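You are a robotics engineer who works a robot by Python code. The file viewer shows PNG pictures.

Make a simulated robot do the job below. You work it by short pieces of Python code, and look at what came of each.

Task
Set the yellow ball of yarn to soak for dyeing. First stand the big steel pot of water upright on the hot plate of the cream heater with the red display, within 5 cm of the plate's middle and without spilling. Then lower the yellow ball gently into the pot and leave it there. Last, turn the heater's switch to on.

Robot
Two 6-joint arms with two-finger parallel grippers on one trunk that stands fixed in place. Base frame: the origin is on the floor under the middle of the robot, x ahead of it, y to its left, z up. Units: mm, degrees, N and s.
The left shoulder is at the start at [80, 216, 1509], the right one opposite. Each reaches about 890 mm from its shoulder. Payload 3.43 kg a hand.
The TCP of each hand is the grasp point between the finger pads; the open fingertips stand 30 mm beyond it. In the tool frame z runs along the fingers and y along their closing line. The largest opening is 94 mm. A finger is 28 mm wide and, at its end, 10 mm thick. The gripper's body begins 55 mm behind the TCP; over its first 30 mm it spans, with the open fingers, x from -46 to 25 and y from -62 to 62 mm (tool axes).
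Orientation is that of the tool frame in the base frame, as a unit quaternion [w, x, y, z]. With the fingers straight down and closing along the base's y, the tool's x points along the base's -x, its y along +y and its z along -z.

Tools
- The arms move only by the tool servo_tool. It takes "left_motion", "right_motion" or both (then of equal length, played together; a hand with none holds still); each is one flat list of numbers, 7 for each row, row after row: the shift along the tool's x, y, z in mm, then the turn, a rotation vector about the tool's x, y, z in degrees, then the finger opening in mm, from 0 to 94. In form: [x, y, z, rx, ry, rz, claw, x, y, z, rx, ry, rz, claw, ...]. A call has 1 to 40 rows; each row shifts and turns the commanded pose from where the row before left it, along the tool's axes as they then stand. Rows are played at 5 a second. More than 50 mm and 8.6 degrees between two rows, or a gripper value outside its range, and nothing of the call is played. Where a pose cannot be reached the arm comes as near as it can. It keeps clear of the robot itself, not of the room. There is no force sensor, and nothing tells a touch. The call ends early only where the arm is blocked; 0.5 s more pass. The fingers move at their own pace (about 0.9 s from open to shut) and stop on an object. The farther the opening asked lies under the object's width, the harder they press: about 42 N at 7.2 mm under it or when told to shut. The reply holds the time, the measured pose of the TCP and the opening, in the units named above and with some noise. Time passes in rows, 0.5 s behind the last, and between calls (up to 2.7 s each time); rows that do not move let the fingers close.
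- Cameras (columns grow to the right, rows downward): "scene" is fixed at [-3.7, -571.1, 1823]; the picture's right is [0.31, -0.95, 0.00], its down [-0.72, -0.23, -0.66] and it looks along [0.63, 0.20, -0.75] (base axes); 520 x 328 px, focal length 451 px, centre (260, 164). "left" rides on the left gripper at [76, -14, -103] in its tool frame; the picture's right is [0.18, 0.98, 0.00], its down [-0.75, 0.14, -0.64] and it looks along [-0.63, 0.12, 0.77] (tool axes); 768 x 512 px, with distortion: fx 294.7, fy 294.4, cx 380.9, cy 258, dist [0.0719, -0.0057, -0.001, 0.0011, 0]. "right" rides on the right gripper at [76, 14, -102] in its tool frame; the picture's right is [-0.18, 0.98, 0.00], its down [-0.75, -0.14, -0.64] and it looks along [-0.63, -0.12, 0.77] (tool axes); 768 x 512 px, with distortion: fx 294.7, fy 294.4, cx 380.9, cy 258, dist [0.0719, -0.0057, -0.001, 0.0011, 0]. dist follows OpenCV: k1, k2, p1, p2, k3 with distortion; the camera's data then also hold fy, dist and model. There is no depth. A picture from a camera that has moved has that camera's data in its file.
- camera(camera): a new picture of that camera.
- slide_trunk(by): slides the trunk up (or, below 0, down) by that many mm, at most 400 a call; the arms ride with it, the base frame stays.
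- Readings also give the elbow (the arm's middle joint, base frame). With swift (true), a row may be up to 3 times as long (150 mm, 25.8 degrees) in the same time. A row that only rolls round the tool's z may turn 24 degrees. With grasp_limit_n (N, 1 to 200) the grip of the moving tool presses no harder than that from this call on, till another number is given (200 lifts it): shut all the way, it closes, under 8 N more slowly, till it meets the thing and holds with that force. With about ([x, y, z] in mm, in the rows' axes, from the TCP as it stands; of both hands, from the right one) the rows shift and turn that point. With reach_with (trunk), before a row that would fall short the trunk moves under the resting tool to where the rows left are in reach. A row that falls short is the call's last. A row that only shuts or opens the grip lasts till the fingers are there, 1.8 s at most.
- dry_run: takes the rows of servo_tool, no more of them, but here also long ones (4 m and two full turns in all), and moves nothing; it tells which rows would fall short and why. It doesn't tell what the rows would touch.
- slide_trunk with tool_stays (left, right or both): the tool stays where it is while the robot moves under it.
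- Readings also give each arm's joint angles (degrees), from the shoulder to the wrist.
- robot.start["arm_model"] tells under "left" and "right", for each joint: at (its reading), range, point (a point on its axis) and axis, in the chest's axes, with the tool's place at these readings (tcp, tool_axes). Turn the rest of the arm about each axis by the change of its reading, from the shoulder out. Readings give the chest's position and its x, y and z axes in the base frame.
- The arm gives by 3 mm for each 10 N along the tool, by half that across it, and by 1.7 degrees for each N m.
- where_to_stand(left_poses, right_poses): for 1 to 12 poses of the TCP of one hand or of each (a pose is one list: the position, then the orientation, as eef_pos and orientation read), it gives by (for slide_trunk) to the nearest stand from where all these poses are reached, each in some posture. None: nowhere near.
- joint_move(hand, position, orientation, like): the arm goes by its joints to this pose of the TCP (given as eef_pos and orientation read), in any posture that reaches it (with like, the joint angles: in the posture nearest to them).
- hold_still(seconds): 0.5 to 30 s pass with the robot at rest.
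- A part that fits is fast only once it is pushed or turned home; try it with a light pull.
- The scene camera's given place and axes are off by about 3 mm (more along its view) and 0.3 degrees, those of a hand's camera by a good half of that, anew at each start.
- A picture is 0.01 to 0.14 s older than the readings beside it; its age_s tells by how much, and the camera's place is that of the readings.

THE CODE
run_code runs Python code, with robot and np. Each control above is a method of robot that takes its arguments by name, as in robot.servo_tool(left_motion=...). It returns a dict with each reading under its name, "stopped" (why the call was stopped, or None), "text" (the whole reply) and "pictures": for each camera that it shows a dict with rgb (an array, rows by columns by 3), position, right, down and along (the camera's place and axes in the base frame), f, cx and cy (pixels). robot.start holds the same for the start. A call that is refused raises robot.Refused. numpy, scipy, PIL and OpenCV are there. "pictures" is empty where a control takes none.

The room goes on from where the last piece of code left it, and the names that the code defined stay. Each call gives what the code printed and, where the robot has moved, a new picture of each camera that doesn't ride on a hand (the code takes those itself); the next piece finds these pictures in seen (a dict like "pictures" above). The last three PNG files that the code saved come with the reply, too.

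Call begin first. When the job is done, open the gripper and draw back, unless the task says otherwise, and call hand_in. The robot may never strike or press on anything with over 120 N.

Request:
begin()

```text
The code runs in /workdir/runs/start0.
time: 0.0
left_eef_pos: [632.2, 75.9, 1150.0]
left_orientation: [0.0, 0.0, 1.0, 0.0]
left_width: 94.2
left_joint angles: [-14.2, 41.0, 0.0, 73.2, 0.0, -114.2, 14.2]
left_elbow: [336.3, 152.0, 1261.6]
right_eef_pos: [405.1, -744.2, 1161.8]
right_orientation: [0.0, 0.001, 1.0, -0.001]
right_width: 94.0
right_joint angles: [58.4, 51.2, 0.0, 55.7, 0.0, -106.9, -58.4]
right_elbow: [239.8, -476.2, 1308.6]
trunk travel left (down, up): [-840.0, 0.0]
chest position: [0.8, -1.0, 1508.3]
chest axes: [[1.0, 0.0, -0.0003], [0.0, 1.0, 0.0002], [0.0003, -0.0002, 1.0]]
at 0 s; pictures: scene
```

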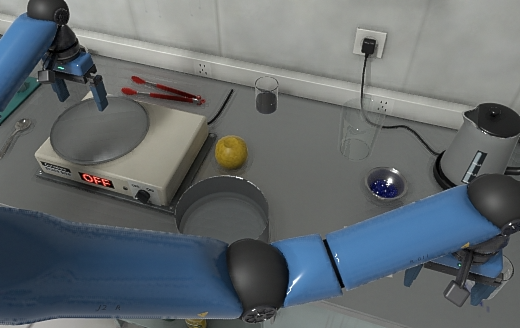

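```python
from PIL import Image
import json
print({k:v for k,v in robot.start.items() if k not in ('pictures',)})
def save(p,name,scale=1):
    im=Image.fromarray(p['rgb'])
    if scale!=1: im=im.resize((int(im.width*scale),int(im.height*scale)),Image.LANCZOS)
    im.save(name)
r=robot.camera(camera='left'); pl=r['pictures']['left']; save(pl,'l.png',1.5)
print(r['text'])
print({k:v for k,v in pl.items() if k!='rgb'})
r=robot.camera(camera='right'); pr=r['pictures']['right']; save(pr,'r.png',1.5)
r=robot.camera(camera='scene'); ps=r['pictures']['scene']; save(ps,'s.png',3)
print({k:v for k,v in ps.items() if k!='rgb'})
```

```text
{'stopped': None, 'text': 'time: 0.0\nleft_eef_pos: [632.2, 75.9, 1150.0]\nleft_orientation: [0.0, 0.0, 1.0, 0.0]\nleft_width: 94.2\nleft_joint angles: [-14.2, 41.0, 0.0, 73.2, 0.0, -114.2, 14.2]\nleft_elbow: [336.3, 152.0, 1261.6]\nright_eef_pos: [405.1, -744.2, 1161.8]\nright_orientation: [0.0, 0.001, 1.0, -0.001]\nright_width: 94.0\nright_joint angles: [58.4, 51.2, 0.0, 55.7, 0.0, -106.9, -58.4]\nright_elbow: [239.8, -476.2, 1308.6]\ntrunk travel left (down, up): [-840.0, 0.0]\nchest position: [0.8, -1.0, 1508.3]\nchest axes: [[1.0, 0.0, -0.0003], [0.0, 1.0, 0.0002], [0.0003, -0.0002, 1.0]]', 'time': 0.0, 'left_eef_pos': [632.2, 75.9, 1150.0], 'left_orientation': [0.0, 0.0, 1.0, 0.0], 'left_width': 94.2, 'left_joint angles': [-14.2, 41.0, 0.0, 73.2, 0.0, -114.2, 14.2], 'left_elbow': [336.3, 152.0, 1261.6], 'right_eef_pos': [405.1, -744.2, 1161.8], 'right_orientation': [0.0, 0.001, 1.0, -0.001], 'right_width': 94.0, 'right_joint angles': [58.4, 51.2, 0.0, 55.7, 0.0, -106.9, -58.4], 'right_elbow': [239.8, -476.2, 1308.6], 'trunk travel left (down, up)': [-840.0, 0.0], 'chest position': [0.8, -1.0, 1508.3], 'chest axes': [[1.0, 0.0, -0.0003], [0.0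, 1.0, 0.0002], [0.0003, -0.0002, 1.0]], 'arm_model': {'left': {'at': [-14.21, 41.03, 0.0, 73.18, 0.0, -114.21, 14.19], 'range': [[-107.0, 107.0], [-66.0, 124.0], [0.0, 0.0], [2.0, 147.0], [-164.0, 164.0], [-115.0, 115.0], [-172.0, 172.0]], 'point': [[79.6, 215.9, 102.1], [79.6, 215.9, 0.2], [148.8, 198.3, -81.8], [337.4, 150.6, -248.8], [441.9, 124.1, -240.9], [632.8, 75.8, -152.3], [632.9, 75.8, -222.3]], 'axis': [[-0.0003, 0.0002, 1.0], [-0.2454, -0.9694, 0.0001], [0.0, 0.0, 0.0], [-0.2454, -0.9694, 0.0001], [-0.884, 0.2238, -0.4104], [-0.2454, -0.9694, 0.0], [-0.0003, 0.0001, 1.0]], 'slides': [False, False, False, False, False, False, False], 'tcp': [632.9, 75.8, -357.3], 'tool_axes': [[-1.0, 0.0002, -0.0003], [0.0002, 1.0, -0.0001], [0.0003, -0.0001, -1.0]]}, 'right': {'at': [58.38, 51.16, 0.0, 55.74, -0.01, -106.91, -58.38], 'range': [[-107.0, 107.0], [-66.0, 124.0], [0.0, 0.0], [2.0, 147.0], [-164.0, 164.0], [-115.0, 115.0], [-172.0, 172.0]], 'point': [[79.6, -215.4, 102.1], [79.6, -215.4, 0.3], [124.0, -287.5, -67.9], [239.8, -475.6, -198.1], [296.5, -567.5, -203.9], [404.8, -743.5, -141.1], [404.8, -743.5, -211.1]], 'axis': [[0.0003, -0.0002, -1.0], [-0.8515, -0.5243, -0.0001], [0.0, 0.0, 0.0], [-0.8515, -0.5243, -0.0001], [0.5016, -0.8147, 0.2911], [-0.8516, -0.5243, -0.0001], [0.0002, -0.0002, -1.0]], 'slides': [False, False, False, False, False, False, False], 'tcp': [404.8, -743.5, -346.1], 'tool_axes': [[-1.0, 0.0, -0.0002], [0.0, 1.0, -0.0002], [0.0002, -0.0002, -1.0]]}}}
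taken
{'position': array([ 557.5,   60. , 1253. ]), 'right': array([-0.1854,  0.9827,  0.001 ]), 'down': array([0.7536, 0.1414, 0.642 ]), 'along': array([ 0.6307,  0.1198, -0.7667]), 'f': 294.7, 'cx': 380.9, 'cy': 258.0, 'fy': 294.4, 'dist': array([ 0.0719, -0.0057, -0.001 ,  0.0011,  0.    ]), 'model': 'radial', 'age_s': 0.034}
{'position': array([  -3.7, -571.1, 1823. ]), 'right': array([ 0.3072, -0.9517,  0.    ]), 'down': array([-0.7175, -0.2316, -0.657 ]), 'along': array([ 0.6252,  0.2018, -0.7539]), 'f': 450.6, 'cx': 260.0, 'cy': 164.0, 'age_s': 0.08}
at 0 s; pictures: l.png, r.png, s.png
```

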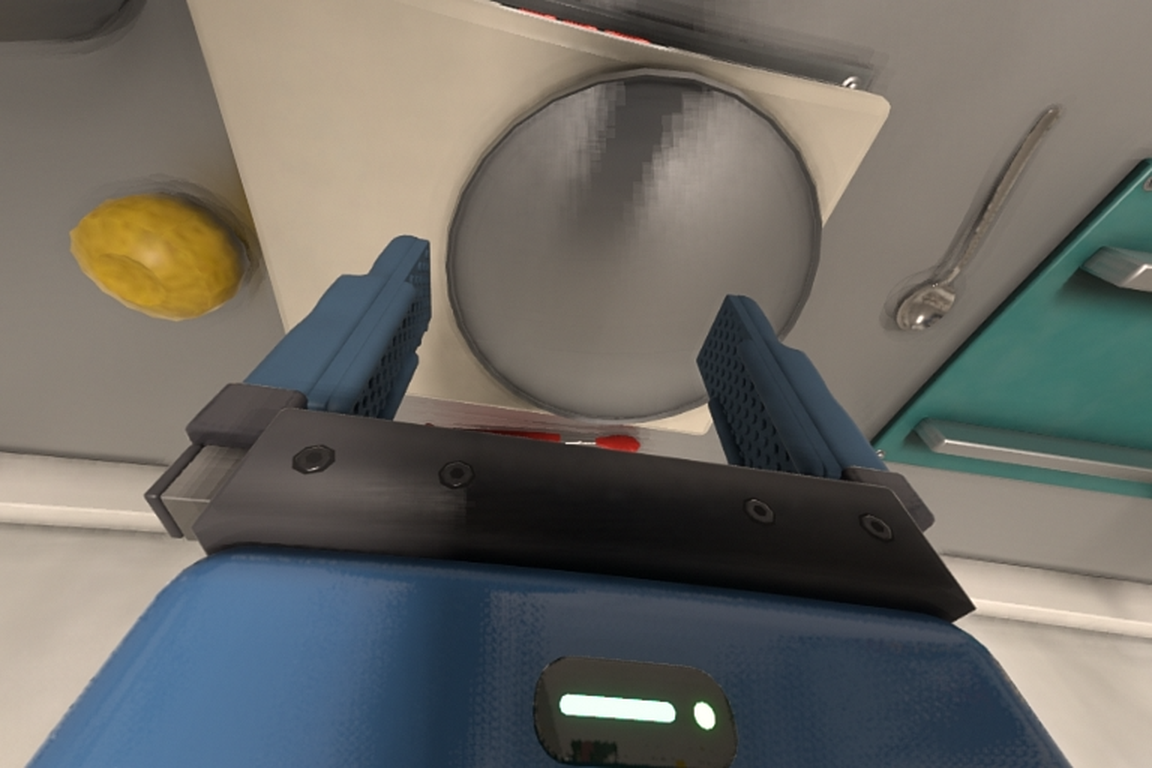

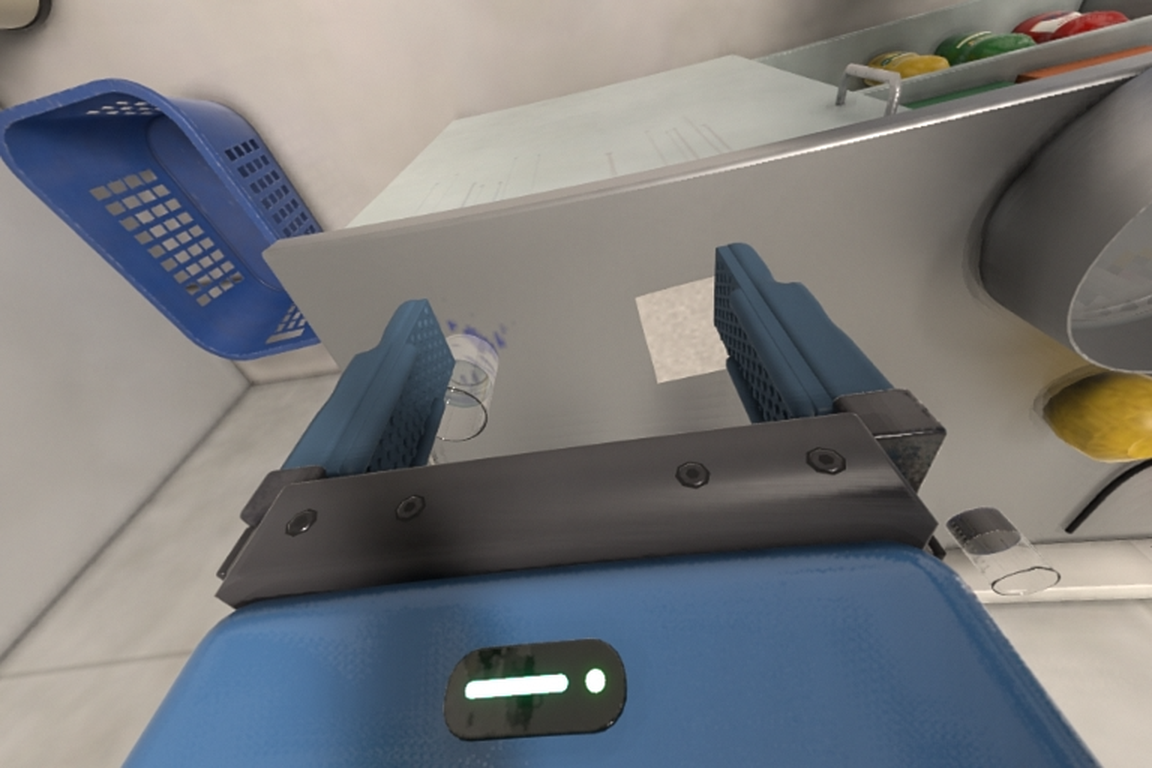

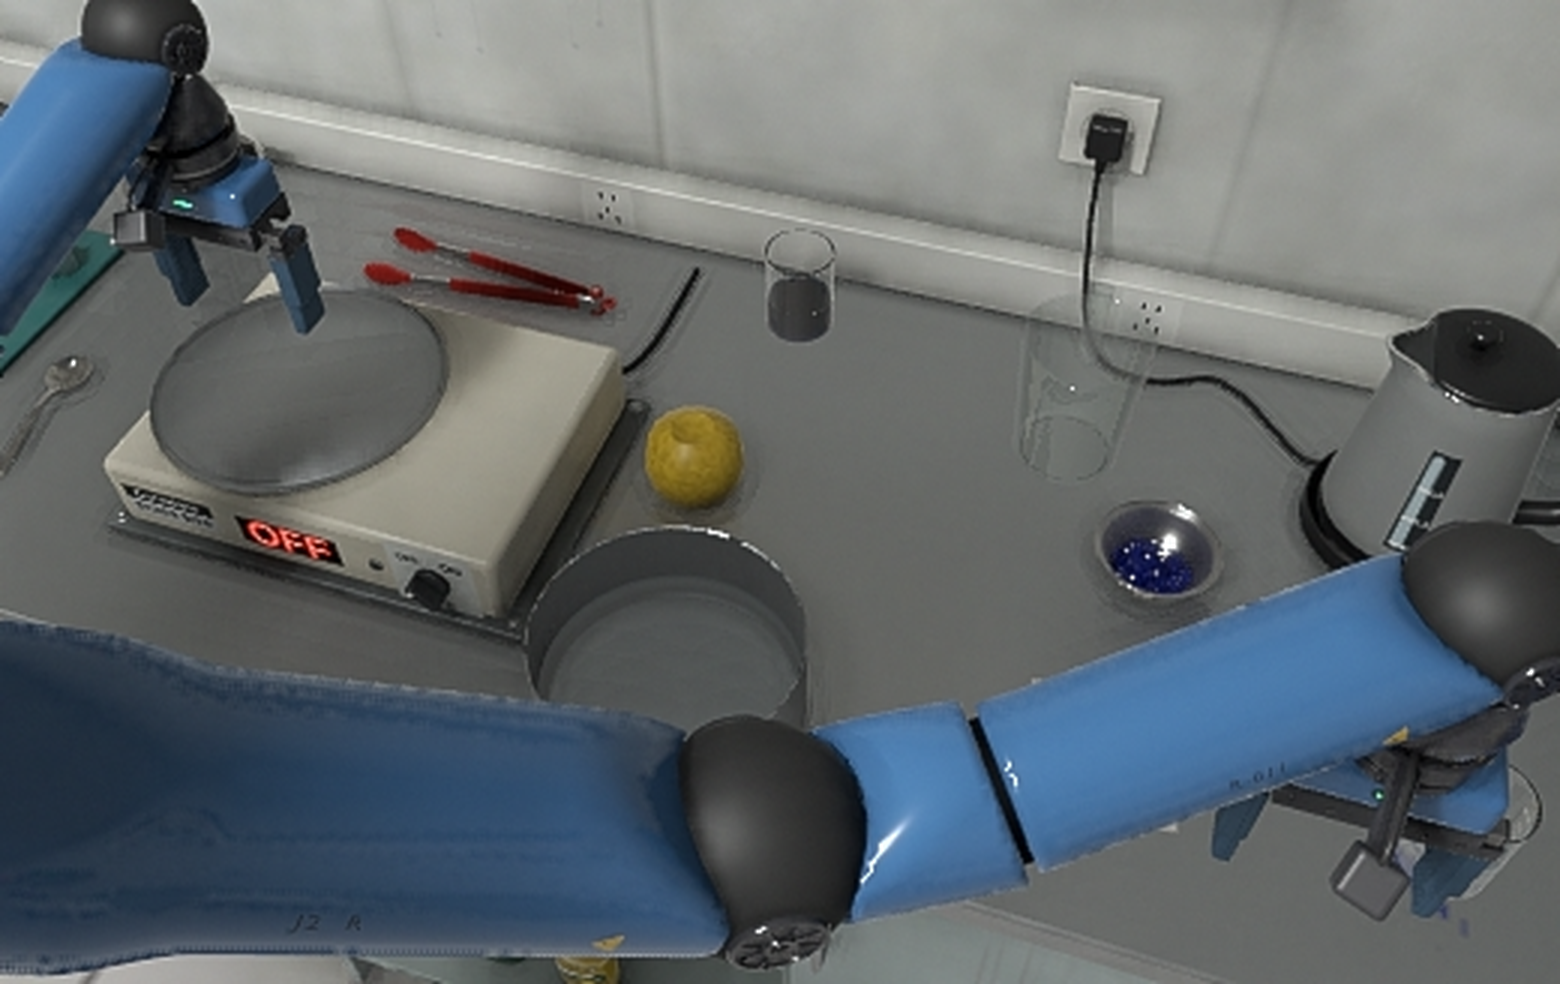

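```python
import cv2
from scipy.spatial.transform import Rotation as Rot
np.set_printoptions(precision=1,suppress=True)
def ray(p,u,v):
    if 'dist' in p and p.get('dist') is not None:
        K=np.array([[p['f'],0,p['cx']],[0,p.get('fy',p['f']),p['cy']],[0,0,1.]])
        x,y=cv2.undistortPointsIter(np.array([[[u,v]]],float),K,np.array(p['dist'],float),None,None,(3,100,1e-9))[0,0]
    else:
        x=(u-p['cx'])/p['f']; y=(v-p['cy'])/p['f']
    d=np.array(p['along'])+x*np.array(p['right'])+y*np.array(p['down'])
    return np.array(p['position'],float),d/np.linalg.norm(d)
def onz(p,u,v,z):
    o,d=ray(p,u,v); return o+d*(z-o[2])/d[2]
def proj(p,P):
    P=np.atleast_2d(np.array(P,float))-p['position']
    c=np.stack([P@p['right'],P@p['down'],P@p['along']],1)
    x=c[:,0]/c[:,2]; y=c[:,1]/c[:,2]
    if 'dist' in p and p.get('dist') is not None:
        k1,k2,p1,p2,k3=p['dist']; r2=x*x+y*y; f=1+k1*r2+k2*r2**2+k3*r2**3
        x,y=x*f+2*p1*x*y+p2*(r2+2*x*x), y*f+p1*(r2+2*y*y)+2*p2*x*y
    return np.stack([p['cx']+p['f']*x,p['cy']+p.get('fy',p['f'])*y],1)
def tri(*obs):
    A=np.zeros((3,3));b=np.zeros(3);rs=[]
    for p,u,v in obs:
        o,d=ray(p,u,v);M=np.eye(3)-np.outer(d,d);A+=M;b+=M@o;rs.append((o,M))
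    X=np.linalg.solve(A,b)
    return X,[round(float(np.linalg.norm(M@(X-o))),1) for o,M in rs]
print('ball',tri((ps,694/3,456/3),(pl,158/1.5,255/1.5),(pr,1110/1.5,415/1.5)))
print('spoon bowl',tri((ps,68/3,373/3),(pl,925/1.5,305/1.5)))
print('heater FL top',tri((ps,108/3,462/3),(pl,888/1.5,100/1.5)))
print('plate',tri((ps,298/3,388/3),(pl,634/1.5,245/1.5)))
print('beaker top',tri((ps,800/3,250/3),(pr,1025/1.5,580/1.5)))
```

```text
ball (array([ 777. , -235.9,  897. ]), [4.1, 1.3, 3.3])
spoon bowl (array([704. , 405. , 889.1]), [3.9, 3.9])
heater FL top (array([570.6, 235.2, 952.9]), [4.9, 4.9])
plate (array([676.3, 114.2, 969. ]), [14.3, 14.3])
beaker top (array([1031.2, -254.5,  949.1]), [5.0, 5.0])
at 0 s; pictures: none, as the robot has not moved
```

```python
S=dict(robot.start)
def upd(r):
    for k,v in r.items():
        if k not in('pictures','text'): S[k]=v
    if r.get('stopped'): print('STOPPED',r['stopped'])
    return r
def q2R(q): return Rot.from_quat([q[1],q[2],q[3],q[0]])
def R2q(R):
    x,y,z,w=R.as_quat(); return [float(w),float(x),float(y),float(z)]
def pose(h): return np.array(S[h+'_eef_pos'],float),q2R(S[h+'_orientation'])
DOWN=q2R([0,0,1,0])
def Rz(a): return Rot.from_euler('z',a,degrees=True)
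def Ry(a): return Rot.from_euler('y',a,degrees=True)
def Rx(a): return Rot.from_euler('x',a,degrees=True)
grip={'left':94,'right':94}
def rows_from(p,R,poses,g):
    out=[]
    for i,(p2,R2) in enumerate(poses):
        gi=g[i] if hasattr(g,'__len__') else g
        out+=list(R.inv().apply(np.array(p2,float)-p))+list((R.inv()*R2).as_rotvec(degrees=True))+[gi]
        p,R=np.array(p2,float),R2
    return [float(x) for x in out]
def interp(p,R,p2,R2,n,smooth=False):
    rv=(R.inv()*R2).as_rotvec(); out=[]
    for i in range(1,n+1):
        t=i/n
        if smooth: t=0.5-0.5*np.cos(np.pi*t)
        out.append((p+(np.array(p2,float)-p)*t,R*Rot.from_rotvec(rv*t)))
    return out
def nsteps(p,R,p2,R2,step,ang):
    return max(1,int(np.ceil(max(np.linalg.norm(np.array(p2)-p)/step,np.degrees((R.inv()*R2).magnitude())/ang))))
def show():
    for h in('left','right'):
        p,R=pose(h); M=R.as_matrix()
        print(h,p,'z',np.round(M[:,2],3).tolist(),'y',np.round(M[:,1],3).tolist(),'w',S[h+'_width'],'J',S[h+'_joint angles'],'elb',S[h+'_elbow'])
    print('t',S['time'],'chest',S['chest position'],S['trunk travel left (down, up)'])
def move(h,p2=None,R2=None,g=None,step=30,ang=6,dry=False,smooth=False,**kw):
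    p,R=pose(h)
    if p2 is None:p2=p
    if R2 is None:R2=R
    if g is not None and not dry: grip[h]=g
    n=nsteps(p,R,p2,R2,step,ang)
    if smooth: n=int(np.ceil(n*1.57))
    rows=rows_from(p,R,interp(p,R,p2,R2,n,smooth),grip[h])
    if dry:
        r=robot.dry_run(**{h+'_motion':rows}); print(r['text']); return r
    for i in range(0,len(rows),280):
        r=upd(robot.servo_tool(**{h+'_motion':rows[i:i+280]},**kw))
        if r.get('stopped'): print(r['text']); break
    return r
def cam(c,name=None,scale=1.5):
    p=robot.camera(camera=c)['pictures'][c]
    if name: save(p,name,scale)
    return p
move('right',[430,-420,1150],DOWN,dry=True)
move('right',[400,-400,1250],Ry(-25)*DOWN,dry=True)
```

```text
right hand would fall short: row 3, 4, 5, 6, 7, 8, 9, 10, 11 (row 3: joint 5 at its end (1 is at the shoulder); short by 27.0 mm and 0.0 degrees; no clear posture reaches the last pose from here; it does with the tool turned by [0.0, -30.0, 0.0] degrees about the base axes; with reach_with the robot looks for a place from which the rows are in reach)
right hand would fall short: row 2, 3, 4, 5, 6, 7, 8, 9, 10, 11, 12 (row 2: joint 5 at its end (1 is at the shoulder); short by 8.0 mm and 0.0 degrees; no clear posture reaches the last pose from here; it does with the tool turned by [0.0, -15.0, 0.0] degrees about the base axes; with reach_with the robot looks for a place from which the rows are in reach)
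at 0 s; pictures: scene
```

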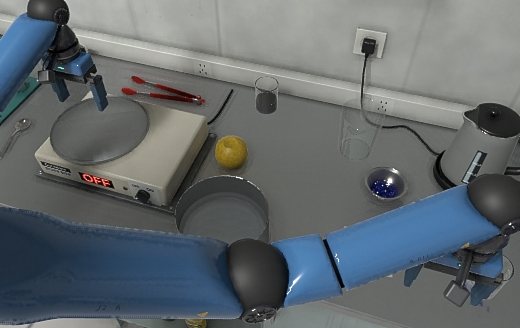

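```python
from scipy.optimize import least_squares
AM=robot.start['arm_model']
def fk(h,q,chest=None,pts=False):
    m=AM[h]; R=Rot.identity(); t=np.zeros(3); P=[]
    for i in range(7):
        a=np.array(m['axis'][i]); pt=np.array(m['point'][i])
        P.append(R.apply(pt)+t)
        if np.linalg.norm(a)<.5: continue
        Ri=Rot.from_rotvec(a/np.linalg.norm(a)*np.radians(q[i]-m['at'][i]))
        t=R.apply(pt-Ri.apply(pt))+t; R=R*Ri
    c=np.array(S['chest position'] if chest is None else chest)
    p=R.apply(m['tcp'])+t+c; Rt=R*Rot.from_matrix(np.array(m['tool_axes']).T)
    if pts: return p,Rt,np.array(P)+c
    return p,Rt
IDX=[0,1,3,4,5,6]
def ik(h,p,R,q0=None,chest=None,lim=False):
    q0=np.array(S[h+'_joint angles'] if q0 is None else q0,float)
    def f(x):
        q=np.zeros(7);q[IDX]=x
        a,b=fk(h,q,chest)
        return np.r_[a-p,300*(R.inv()*b).as_rotvec()]
    s=least_squares(f,q0[IDX])
    q=np.zeros(7);q[IDX]=s.x
    rg=np.array(AM[h]['range'])[IDX]
    marg=np.min(np.minimum(s.x-rg[:,0],rg[:,1]-s.x))
    return q,round(float(np.linalg.norm(s.fun)),1),round(float(marg),1)
for h in('left','right'): print(fk(h,S[h+'_joint angles'])[0])
for z in (950,1000,1050,1100,1150,1200):
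    print(z,[ (r,)+ (lambda o:(round(o[0][5]),o[1]))(ik('left',np.array([80+r,216,z]),DOWN)) for r in (350,400,450,500,550,600,650,700)])
```

```text
[ 633.6   74.9 1150.8]
[ 405.5 -744.7 1162.4]
950 [(350, -98, 0.0), (400, -97, 0.0), (450, -94, 0.0), (500, -90, 0.0), (550, -82, 0.0), (600, -65, 10.4), (650, -63, 48.0), (700, -61, 86.3)]
1000 [(350, -107, 0.0), (400, -106, 0.0), (450, -103, 0.0), (500, -99, 0.0), (550, -93, 0.0), (600, -81, 0.0), (650, -68, 28.2), (700, -66, 67.2)]
1050 [(350, -116, 0.0), (400, -115, 0.0), (450, -112, 0.0), (500, -107, 0.0), (550, -102, 0.0), (600, -93, 0.0), (650, -74, 11.3), (700, -71, 50.9)]
1100 [(350, -125, 0.0), (400, -123, 0.0), (450, -120, 0.0), (500, -115, 0.0), (550, -110, 0.0), (600, -102, 0.0), (650, -85, 0.0), (700, -76, 37.4)]
1150 [(350, -135, 0.0), (400, -132, 0.0), (450, -128, 0.0), (500, -123, 0.0), (550, -117, 0.0), (600, -109, 0.0), (650, -97, 0.0), (700, -81, 26.9)]
1200 [(350, -144, 0.0), (400, -140, 0.0), (450, -136, 0.0), (500, -130, 0.0), (550, -124, 0.0), (600, -116, 0.0), (650, -105, 0.0), (700, -86, 19.3)]
at 0 s; pictures: none, as the robot has not moved
```

```python
def fitcircle(obs,x0):
    # obs: list of (pic, pts); horizontal circle cx,cy,z,r
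    def f(x):
        res=[]
        th=np.linspace(0,2*np.pi,1441)
        C=np.stack([x[0]+x[3]*np.cos(th),x[1]+x[3]*np.sin(th),np.full_like(th,x[2])],1)
        for p,pts in obs:
            for u,v in pts:
                o,d=ray(p,u,v); Q=o+d*(x[2]-o[2])/d[2]
                n=Q[:2]-x[:2]; n/=np.linalg.norm(n)
                P0=np.r_[x[:2]+n*x[3],x[2]]; t=np.array([-n[1],n[0],0])
                a=proj(p,[P0,P0+t]); tt=a[1]-a[0]; tt/=np.linalg.norm(tt)
                e=np.array([u,v])-a[0]
                res.append(e[0]*tt[1]-e[1]*tt[0])
        return np.array(res)
    s=least_squares(f,x0)
    return s.x,np.round(s.fun,1)
print(fitcircle([(ps,np.array([(527,650),(560,570),(665,525),(760,560),(805,660),(780,715),(540,695)])/3),(pr,np.array([(1068,325),(1090,262),(1145,208),(1085,358),(1125,371)])/1.5)],[560,-290,1000,110]))
print(fitcircle([(ps,np.array([(150,405),(200,320),(320,290),(410,305),(447,360),(390,455),(260,494),(180,465)])/3),(pl,np.array([(447,260),(490,145),(640,68),(770,120),(822,230),(620,420),(500,380)])/1.5)],[680,110,970,110]))
```

```text
(array([ 542.1, -303.2,  960.6,  108.1]), array([ 0.2, -1.3, -1.8,  1.3, -0.1, -1.4,  1. ,  0.4, -1.7,  1.2,  0.2,
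        0.6]))
(array([711. , 131.3, 946.6, 135.4]), array([ 2.8, -1.7,  0.6, -1.5, -1.6, -0.7,  0.3,  3.3,  1.4,  0.1, -2.1,
        1.8, -2.2,  0.6,  0.5]))
at 0 s; pictures: none, as the robot has not moved
```

```python
move('left',[520,-190,1150],DOWN,dry=True)
print(ik('left',np.array([520,-190,1150]),DOWN))
for t in (0.25,.5,.75): print(ik('left',np.array([632,76,1150])*(1-t)+t*np.array([520,-190,1150]),DOWN))
```

```text
every row is in reach
(array([ -42.7,   45.9,    0. ,   63.7,    0. , -109.7,   42.6]), 0.0, 5.3)
(array([ -21.4,   39.6,    0. ,   75.7,    0. , -115.3,   21.4]), 0.0, -0.3)
(array([ -28.8,   40.1,    0. ,   74.8,    0. , -114.9,   28.7]), 0.0, 0.1)
(array([ -35.9,   42.1,    0. ,   71. ,    0. , -113.1,   35.9]), 0.0, 1.9)
at 0 s; pictures: scene
```

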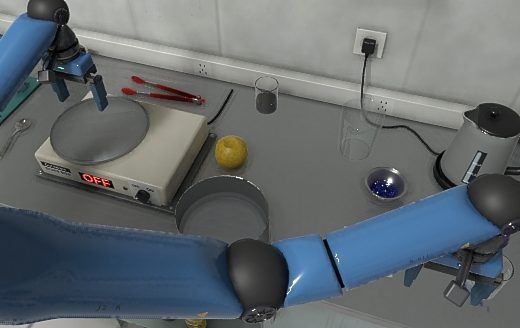

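```python
move('left',[590,-60,1148],DOWN); pl1=cam('left','a.png')
move('left',[500,-215,1148],DOWN); pl2=cam('left','b.png'); show()
ps1=cam('scene','s.png',3)
```

```text
left [ 501.4 -214.7 1149.4] z [0.0, 0.0, -1.0] y [0.0, 1.0, 0.0] w 94.2 J [-45.6, 46.8, 0.0, 62.1, 0.0, -108.8, 45.6] elb [278.8, 6.8, 1287.7]
right [ 405.4 -743.8 1161.7] z [-0.0, -0.002, -1.0] y [0.002, 1.0, -0.002] w 94.0 J [58.3, 51.1, 0.0, 55.7, 0.0, -106.9, -58.4] elb [239.8, -476.2, 1308.6]
t 3.4 chest [0.9, -0.8, 1508.3] [-840.0, 0.0]
at 3 s; pictures: scene, a.png, b.png, s.png
```

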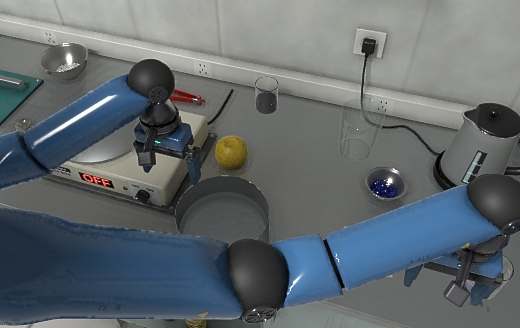

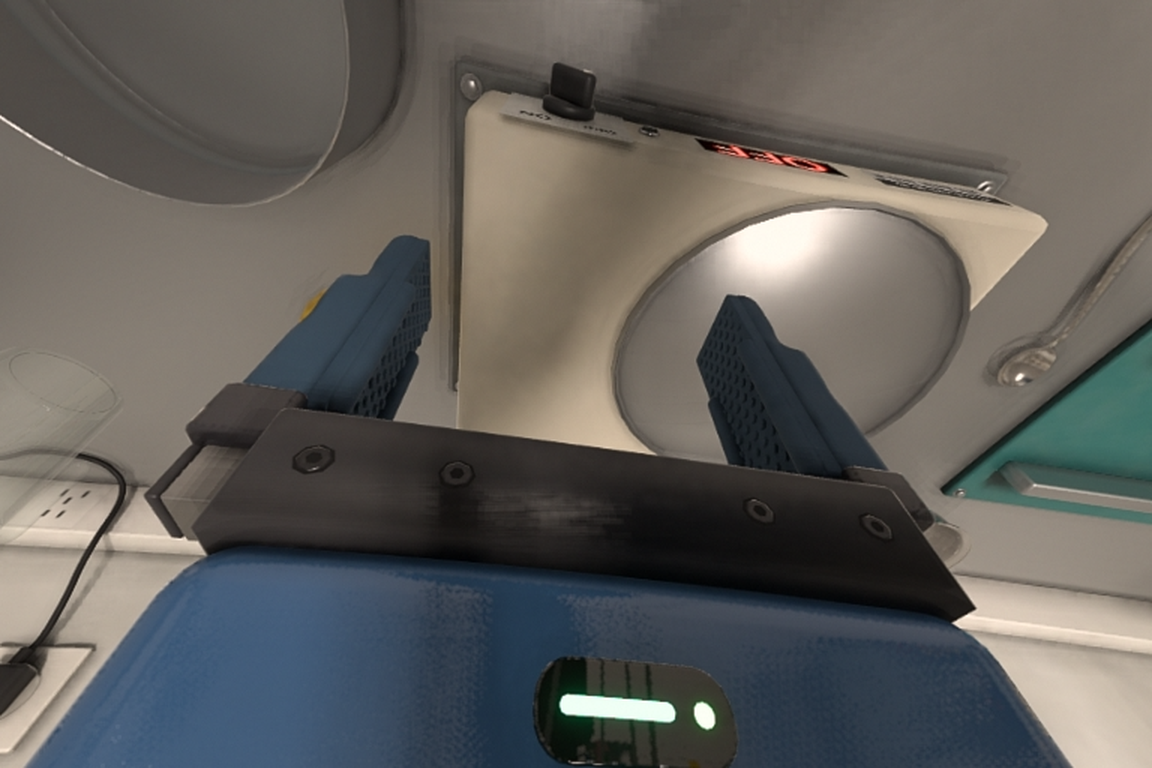

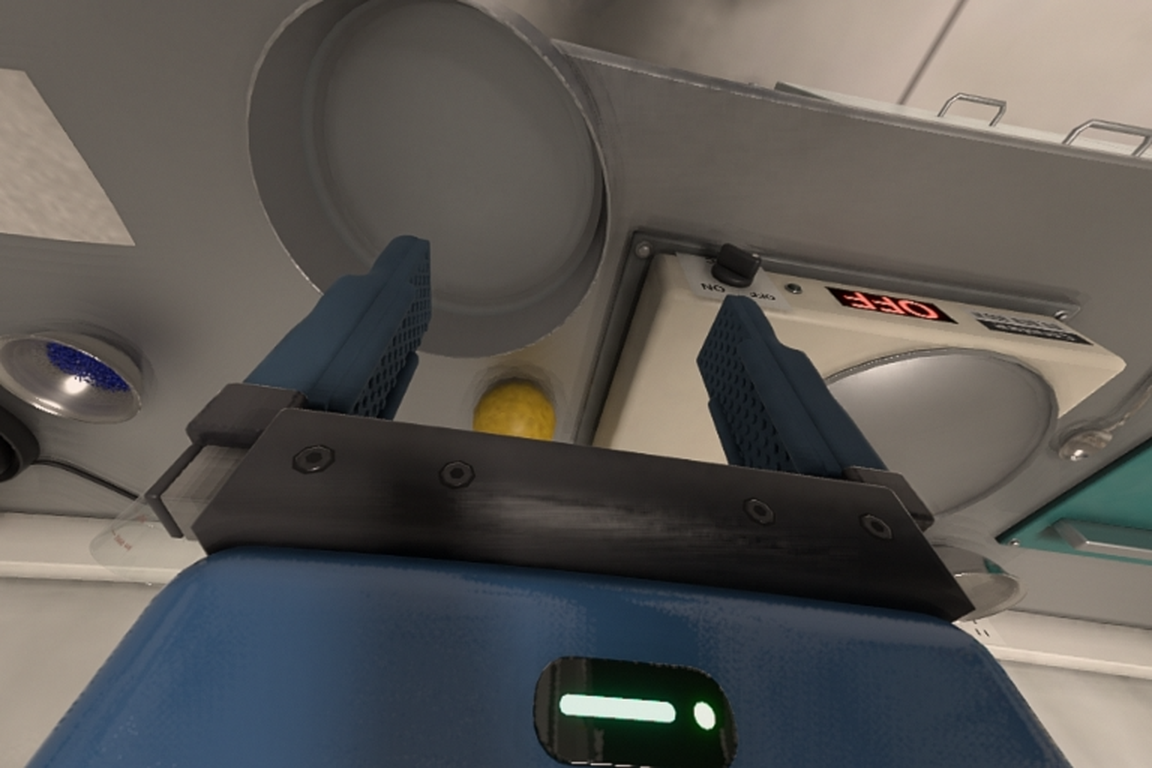

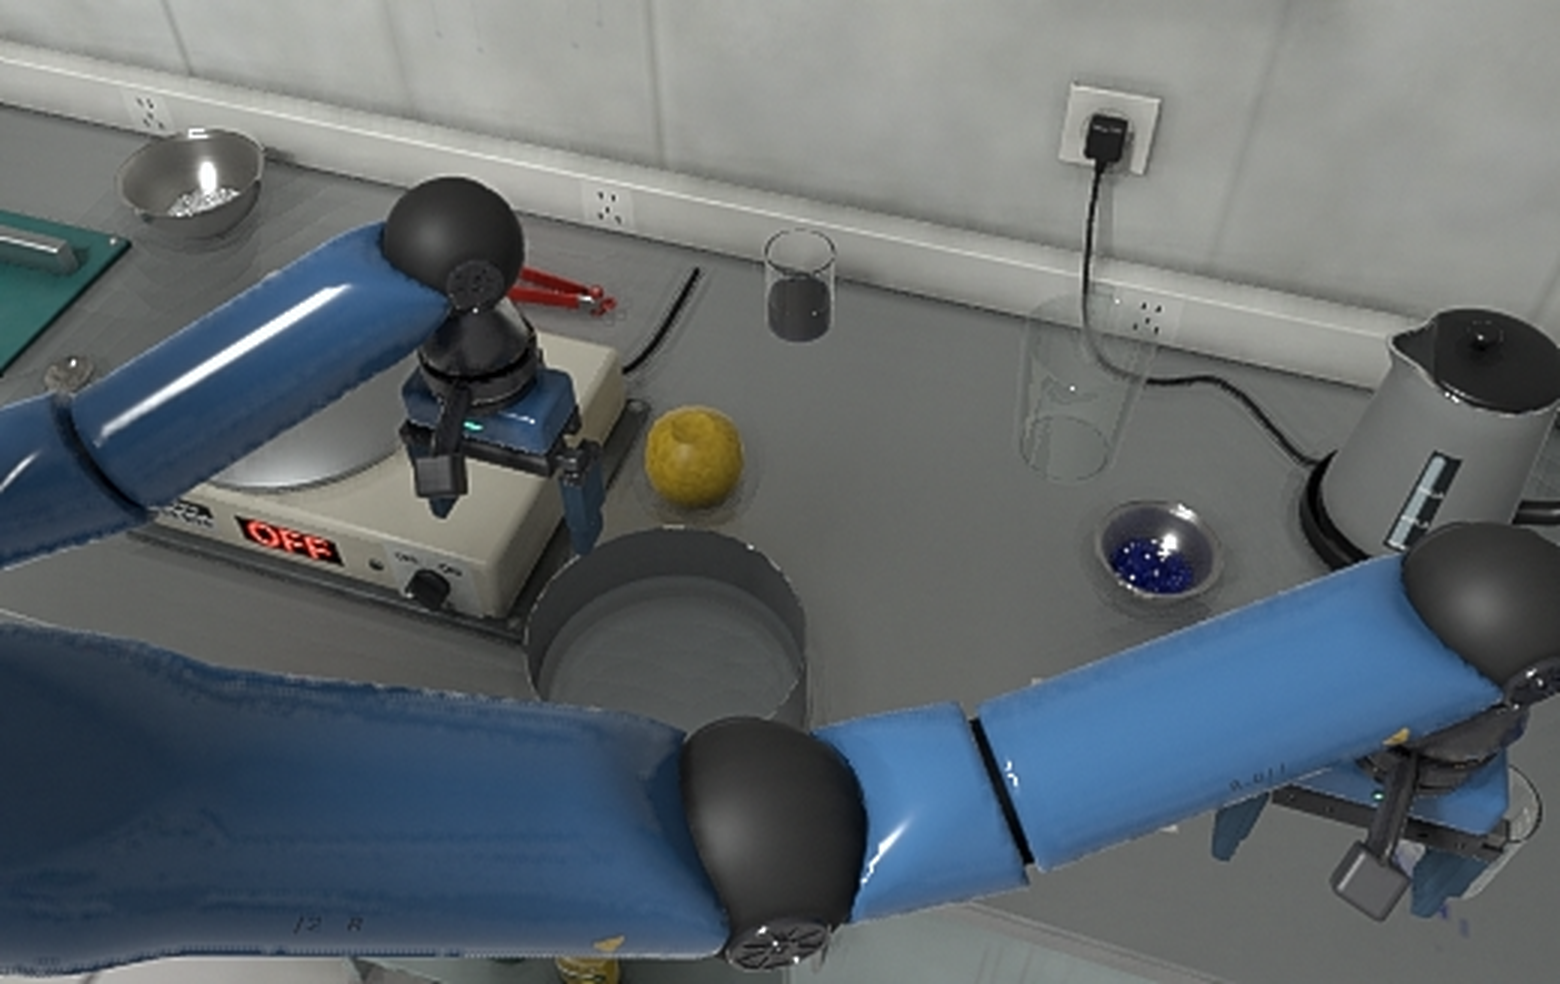

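```python
A=lambda l,s=1.5: (np.array(l,float)+.5)/s-.5
rim_obs=[(pl2,A([(248,135),(260,62),(300,10),(275,235),(322,292),(450,356),(540,337),(590,283),(608,200),(590,125),(545,58),(480,8)])),
 (pl1,A([(0,117),(100,172),(230,205),(310,177),(340,120),(349,50)])),
 (pr,A([(1068,325),(1090,262),(1145,208),(1085,358),(1125,371)]))]
print(fitcircle(rim_obs,[560,-290,1000,110]))
print(fitcircle(rim_obs+[(ps,A([(527,650),(560,570),(665,525),(760,560),(805,660),(780,715),(540,695)],3))],[560,-290,1000,110]))
plate_obs=[(pl,A([(447,260),(490,145),(640,68),(770,120),(822,230),(620,420),(500,380)])),
(pl1,A([(612,370),(650,285),(740,220),(830,200),(930,225),(971,295),(940,375),(880,430),(640,442)])),
(pl2,A([(830,378),(950,348),(1030,367),(1058,415),(1020,475),(950,510)]))]
print(fitcircle(plate_obs,[680,110,970,110]))
def T(*o): return tri(*[(p,)+tuple(A([u,v],s)) for p,u,v,s in o])
print('screw FR',T((pl1,472,86,1.5),(pl2,644,249,1.5)))
print('screw FL',T((pl,851,84,1.5),(pl1,986,187,1.5),(pl2,1062,316,1.5),(ps,120,519,3)))
print('lamp',T((pl1,649,131,1.5),(pl2,794,289,1.5),(ps,376,565,3)))
print('top FL',T((pl,888,102,1.5),(pl1,1046,222,1.5),(pl2,1125,364,1.5)))
print('teal screw',T((pl,880,454,1.5),(pl1,961,493,1.5),(pl2,1015,543,1.5),(ps1,114,242,3)))
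print('paper',T((pl2,134,245,1.5),(ps1,1035,680,3)))
print('paper2',T((pl2,24,70,1.5),(pr,636,297,1.5)))
```

```text
(array([ 544.6, -295.3,  954.4,  109.6]), array([ 1. ,  0.6,  0.4, -1.3, -0.1, -1.3, -0.6, -0. , -1. , -1.3, -0.6,
        0.3, -0.9,  1.5,  1.8,  0.6,  1.7, -0.6, -0.5, -1.6,  1.7, -1.4,
       -0.9]))
(array([ 544.7, -295.5,  954.2,  109.6]), array([ 1.1,  0.7,  0.4, -1.1,  0.1, -1.3, -0.7, -0.2, -1.3, -1.7, -0.9,
       -0. , -0.7,  1.7,  1.8,  0.5,  1.5, -0.9, -0.1, -1.3,  2. , -1.1,
       -0.8,  2.7,  0.2, -1.7,  0.1, -1.9, -2.6,  3.4]))
(array([707.1, 130.3, 954.9, 133.1]), array([ 1.7,  0.4, -1. ,  4. ,  0.2,  1.7,  1.2,  0.1, -1.4, -2.5, -1.2,
        0.3, -1.8, -1.5, -1.9, -0.8, -0.5, -0.9,  1.9, -0. , -2.4,  0.8]))
screw FR (array([ 569.3, -136.8,  871.5]), [1.0, 1.0])
screw FL (array([567.4, 254. , 876.2]), [1.8, 2.6, 0.9, 5.0])
lamp (array([567.4, -16.4, 910. ]), [3.4, 2.3, 5.4])
top FL (array([570. , 242.5, 950.2]), [0.4, 0.9, 1.0])
teal screw (array([891.5, 489.2, 889.6]), [4.2, 2.2, 2.3, 4.5])
paper (array([ 667.2, -581.5,  850.4]), [0.9, 0.9])
paper2 (array([ 592.8, -696.6,  753.4]), [20.0, 20.0])
at 3 s; pictures: none, as the robot has not moved
```

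```python
def circ(c,r,z,n=72):
    th=np.linspace(0,2*np.pi,n,endpoint=False); return np.stack([c[0]+r*np.cos(th),c[1]+r*np.sin(th),np.full(n,z)],1)
def crop(p,box,name,s=4,pts=None,gain=None,grid=False):
    x0,y0,x1,y1=box
    im=p['rgb'][y0:y1,x0:x1].astype(float)
    if gain: im=np.clip((im-gain[0])*255/(gain[1]-gain[0]),0,255)
    im=cv2.resize(im.astype(np.uint8),None,fx=s,fy=s,interpolation=cv2.INTER_CUBIC)
    im=np.ascontiguousarray(im)
    cols=[(255,0,0),(0,255,0),(0,120,255),(255,0,255),(255,255,0)]
    for k,P in enumerate(pts or []):
        for u,v in proj(p,P):
            if abs(u)<5000 and abs(v)<5000: cv2.circle(im,(int(round((u-x0+.5)*s-.5)),int(round((v-y0+.5)*s-.5))),2,cols[k%5],-1)
    Image.fromarray(im).save(name)
crop(pl2,(150,0,430,260),'a.png',4,[circ((544.6,-295.3),109.6,954.4)],gain=(40,150))
crop(pl2,(400,130,600,240),'b.png',6,gain=(0,200))
crop(pl1,(290,20,490,130),'c.png',6,gain=(0,200))
```

```text
at 3 s; pictures: a.png, b.png, c.png
```

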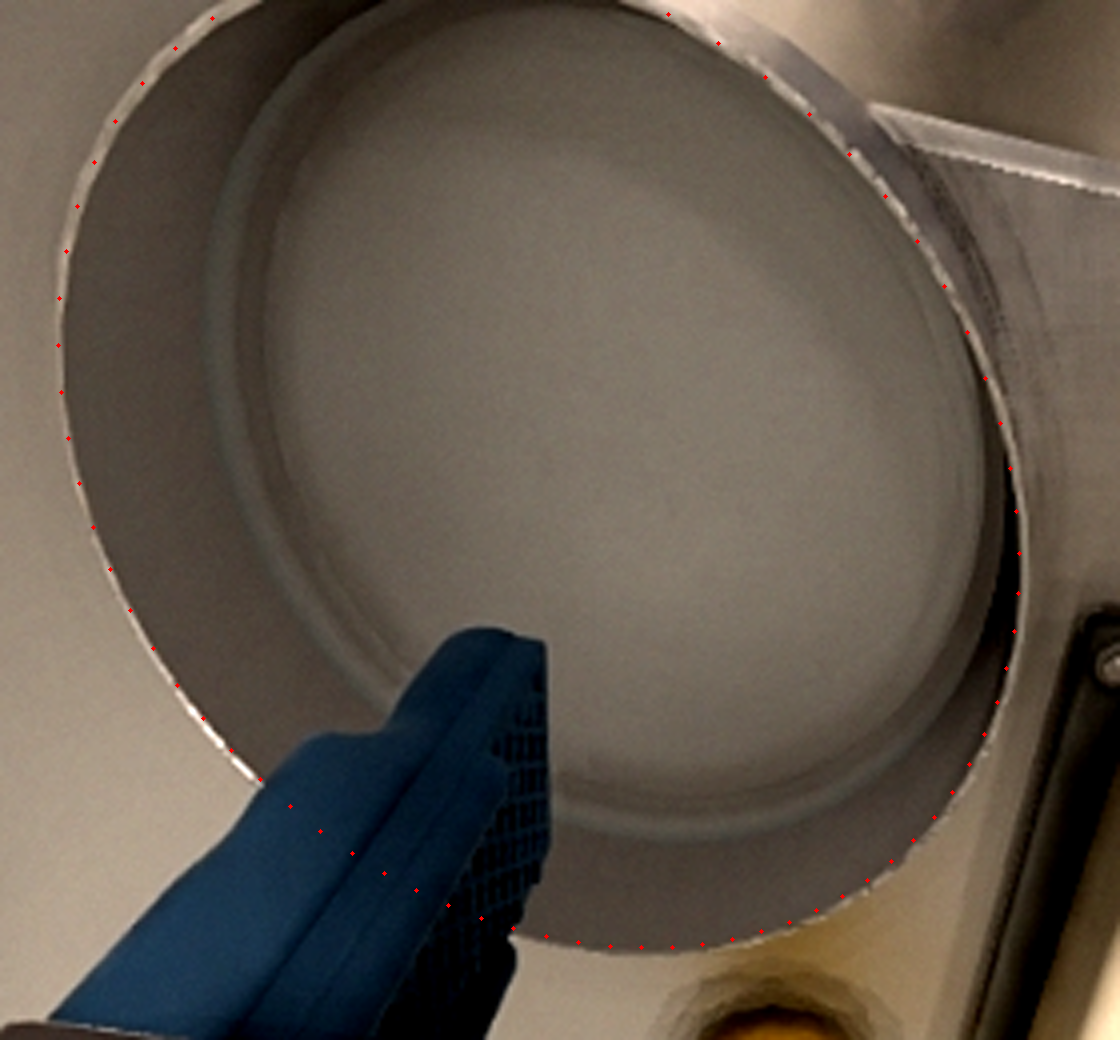

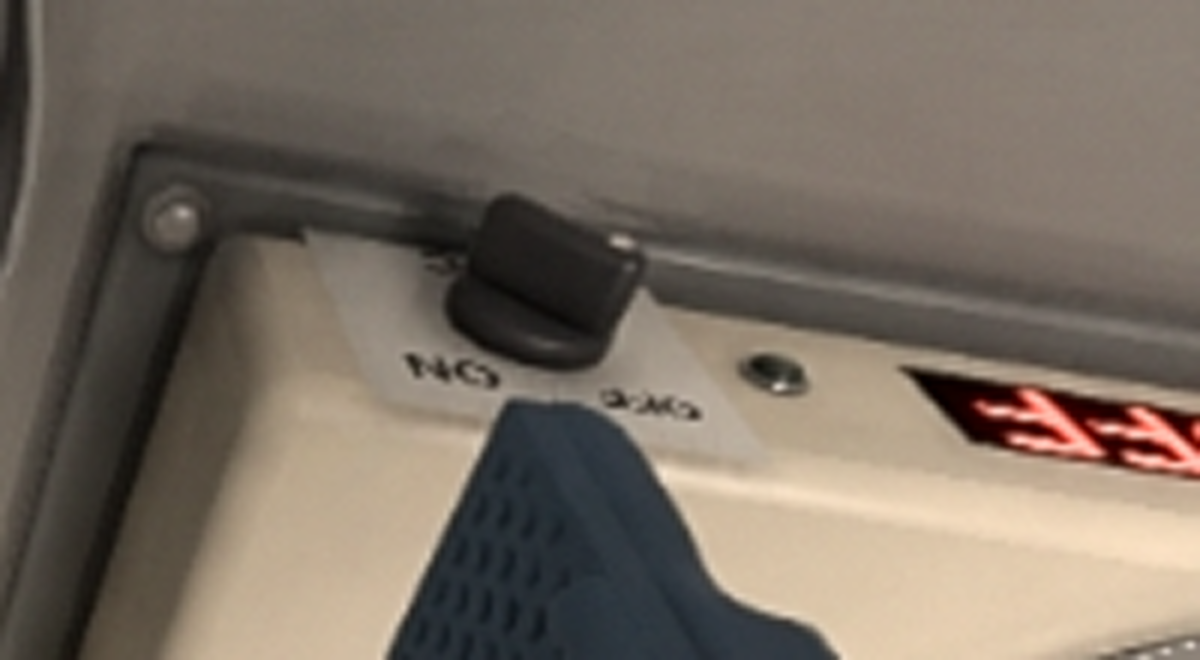

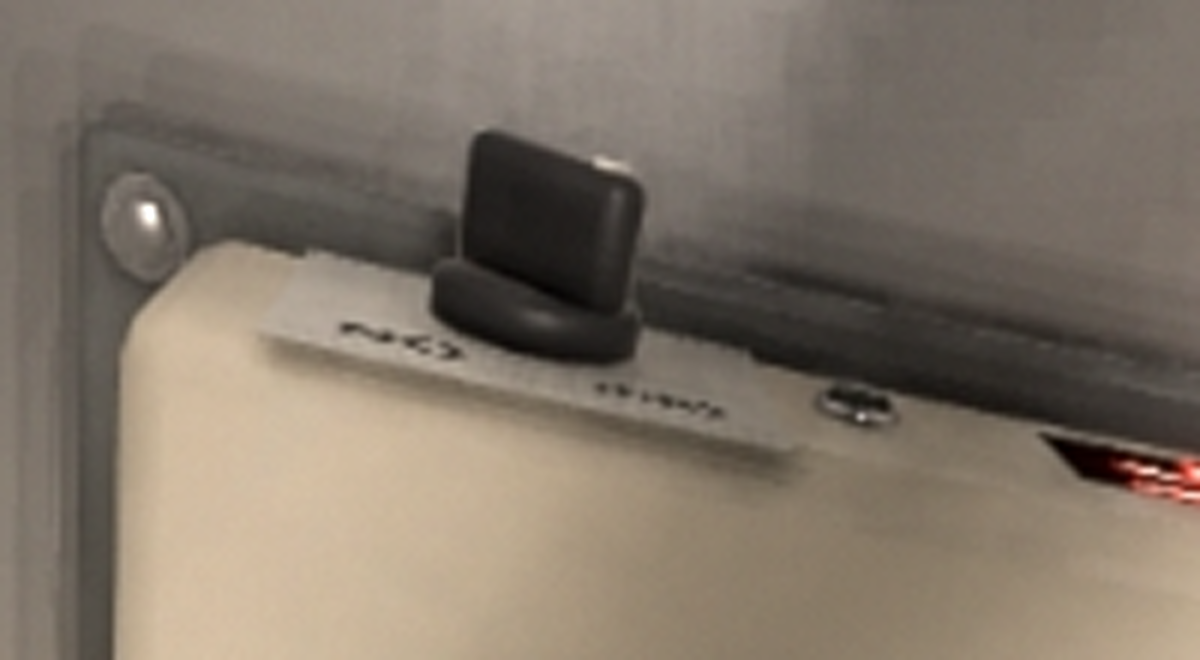

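```python
C=lambda l,box,s: (np.array(l,float)+.5)/s-.5+np.array(box[:2])
wl=C([(205,330),(225,500),(300,625),(400,705),(680,840),(850,800),(950,690),(990,550),(245,140),(330,35)],(150,0),4)
for z in (860,870,880,890,900,910):
    P=np.array([onz(pl2,u,v,z) for u,v in wl])[:,:2]
    s=least_squares(lambda x:np.linalg.norm(P-x[:2],axis=1)-x[2],[540,-295,100]); print(z,s.x,np.abs(s.fun).max())
print('paper3',T((pr,636,297,1.5),(ps1,1176,830,3)))
for z in (840,850,860,870):
    print(z,'edge',onz(pl2,*A([560,45]),z),onz(pl2,*A([1140,165]),z),onz(pr,*A([275,250]),z),onz(pr,*A([1100,85]),z),onz(ps1,*A([1200,975],3),z),onz(ps1,*A([10,612],3),z))
kb=lambda a,b: tri((pl2,*C(a,(400,130),6)),(pl1,*C(b,(290,20),6)))
print('white',kb((622,241),(612,163)))
print('other end',kb((497,197),(480,133)))
print('ON',kb((452,372),(403,342)),'OFF',kb((652,405),(660,398)))
print('lamp',kb((775,373),(858,405)))
print('label corners',kb((303,230),(308,251)),kb((385,405),(260,333)),kb((770,460),(800,448)))
```

```text
860 [ 554.7 -300.3  117.5] 7.096538237246818
870 [ 551.4 -298.5  114.5] 6.91550434751106
880 [ 548.1 -296.7  111.5] 6.734470408335412
890 [ 544.8 -294.9  108.5] 6.553436395235579
900 [ 541.5 -293.1  105.5] 6.372400462358712
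910 [ 538.2 -291.3  102.6] 6.191365216394189
paper3 (array([ 542.9, -708.2,  884.5]), [1.4, 1.4])
840 edge [ 450.1 -233.6  840. ] [453.5 237.3 840. ] [  454.3 -1045.7   840. ] [ 460.5 -355.3  840. ] [ 458.5 -745.9  840. ] [464.7 305.9 840. ]
850 edge [ 449.5 -233.5  850. ] [452.8 226.  850. ] [  451.3 -1038.2   850. ] [ 457.4 -364.2  850. ] [ 453.8 -744.2  850. ] [460. 297. 850.]
860 edge [ 448.9 -233.4  860. ] [452.1 214.6 860. ] [  448.3 -1030.8   860. ] [ 454.3 -373.   860. ] [ 449.1 -742.4  860. ] [455.2 288.1 860. ]
870 edge [ 448.3 -233.3  870. ] [451.4 203.3 870. ] [  445.4 -1023.3   870. ] [ 451.2 -381.9  870. ] [ 444.4 -740.6  870. ] [450.4 279.1 870. ]
white (array([542. , -61.4, 916.3]), [1.0, 1.0])
other end (array([543.5, -81.7, 899.6]), [0.9, 0.9])
ON (array([567.5, -89. , 930.9]), [0.9, 0.9]) OFF (array([566.8, -48.7, 932.8]), [0.7, 0.7])
lamp (array([566.1, -13.9, 909.2]), [0.8, 0.8])
label corners (array([ 567.1, -109.1,  872.4]), [0.7, 0.7]) (array([ 566.4, -108.2,  952.7]), [0.7, 0.7]) (array([567.9, -27.8, 945.2]), [1.4, 1.4])
at 3 s; pictures: none, as the robot has not moved
```

```python
POT=np.array([544.7,-295.3]); PL=np.array([707.,130.]); RR=109.5
for tilt in (15,20,25,30,35):
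  for dz in (0,-50):
    ch=np.array(S['chest position'])+[0,0,dz]
    R=Ry(-tilt)*DOWN; out=[]
    for h,sg in(('left',1),('right',-1)):
        q=np.array([-30 if h=='left' else 10,50,0,60,0,-80,0.])
        o=[]
        for c,z in ((POT,1040),(POT,935),(POT,1070),((POT+PL)/2,1070),(PL,1070),(PL,1028),(PL,1120)):
            q,e,m=ik(h,np.array([c[0],c[1]+sg*RR,z]),R,q,ch); o.append((round(m),) if e<.5 else ('X',e))
        out.append(o)
    print(tilt,dz,out)
```

```text
15 0 [[(31,), ('X', 1.9), (-39,), (-54,), (-39,), (-31,), (-45,)], [(20,), (39,), (15,), (20,), (37,), (20,), (30,)]]
15 -50 [[(22,), (41,), (18,), (15,), (22,), (28,), (15,)], [(12,), (30,), (7,), (12,), (30,), (37,), (22,)]]
20 0 [[(33,), (24,), (28,), (26,), (33,), (40,), (25,)], [(24,), (43,), (20,), (24,), (40,), (34,), (32,)]]
20 -50 [[(25,), (44,), (20,), (18,), (25,), (32,), (18,)], [(16,), (34,), (11,), (16,), (32,), (39,), (24,)]]
25 0 [[(36,), (31,), (31,), (30,), (37,), (44,), (29,)], [(29,), (48,), (24,), (29,), (43,), (42,), (34,)]]
25 -50 [[(28,), (46,), (23,), (22,), (29,), (36,), (22,)], [(21,), (39,), (16,), (21,), (34,), (41,), (27,)]]
30 0 [[(39,), (34,), (34,), (35,), (41,), (49,), (33,)], [(34,), (52,), (29,), (34,), (46,), (47,), (38,)]]
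30 -50 [[(31,), (48,), (26,), (27,), (33,), (40,), (26,)], [(26,), (44,), (21,), (26,), (38,), (44,), (30,)]]
35 0 [[(42,), (36,), (37,), (40,), (46,), (54,), (38,)], [(40,), (58,), (34,), (40,), (50,), (51,), (42,)]]
35 -50 [[(34,), (51,), (30,), (32,), (38,), (45,), (30,)], [(31,), (49,), (26,), (31,), (42,), (48,), (34,)]]
at 3 s; pictures: none, as the robot has not moved
```

```python
RT=Ry(-25)*DOWN
move('left',[520,-186,1060],RT,dry=True)
move('right',[500,-600,1120],RT,dry=True)
move('left',[520,-186,1060],RT,g=60)
move('right',[500,-600,1120],RT,g=60)
pr1=cam('right','c.png')
move('right',[520,-405,1060],RT)
show()
pl3=cam('left'); pr3=cam('right')
crop(pl3,(0,0,768,512),'a.png',1.5,[circ(POT,109.6,954.4)])
crop(pr3,(0,0,768,512),'b.png',1.5,[circ(POT,109.6,954.4)])
```

```text
every row is in reach
every row is in reach
left [ 520.  -185.6 1060.7] z [0.424, 0.0, -0.906] y [0.0, 1.0, 0.0] w 60.0 J [-48.7, 30.5, 0.0, 71.8, -18.6, -85.3, 47.4] elb [219.9, 50.7, 1212.8]
right [ 521.2 -404.1 1062.3] z [0.422, 0.0, -0.907] y [-0.002, 1.0, -0.0] w 60.0 J [28.0, 9.3, 0.0, 103.9, 11.4, -90.9, -25.6] elb [163.6, -260.8, 1157.1]
t 8.7 chest [0.8, -1.2, 1508.3] [-840.0, 0.0]
at 9 s; pictures: scene, c.png, a.png, b.png
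```

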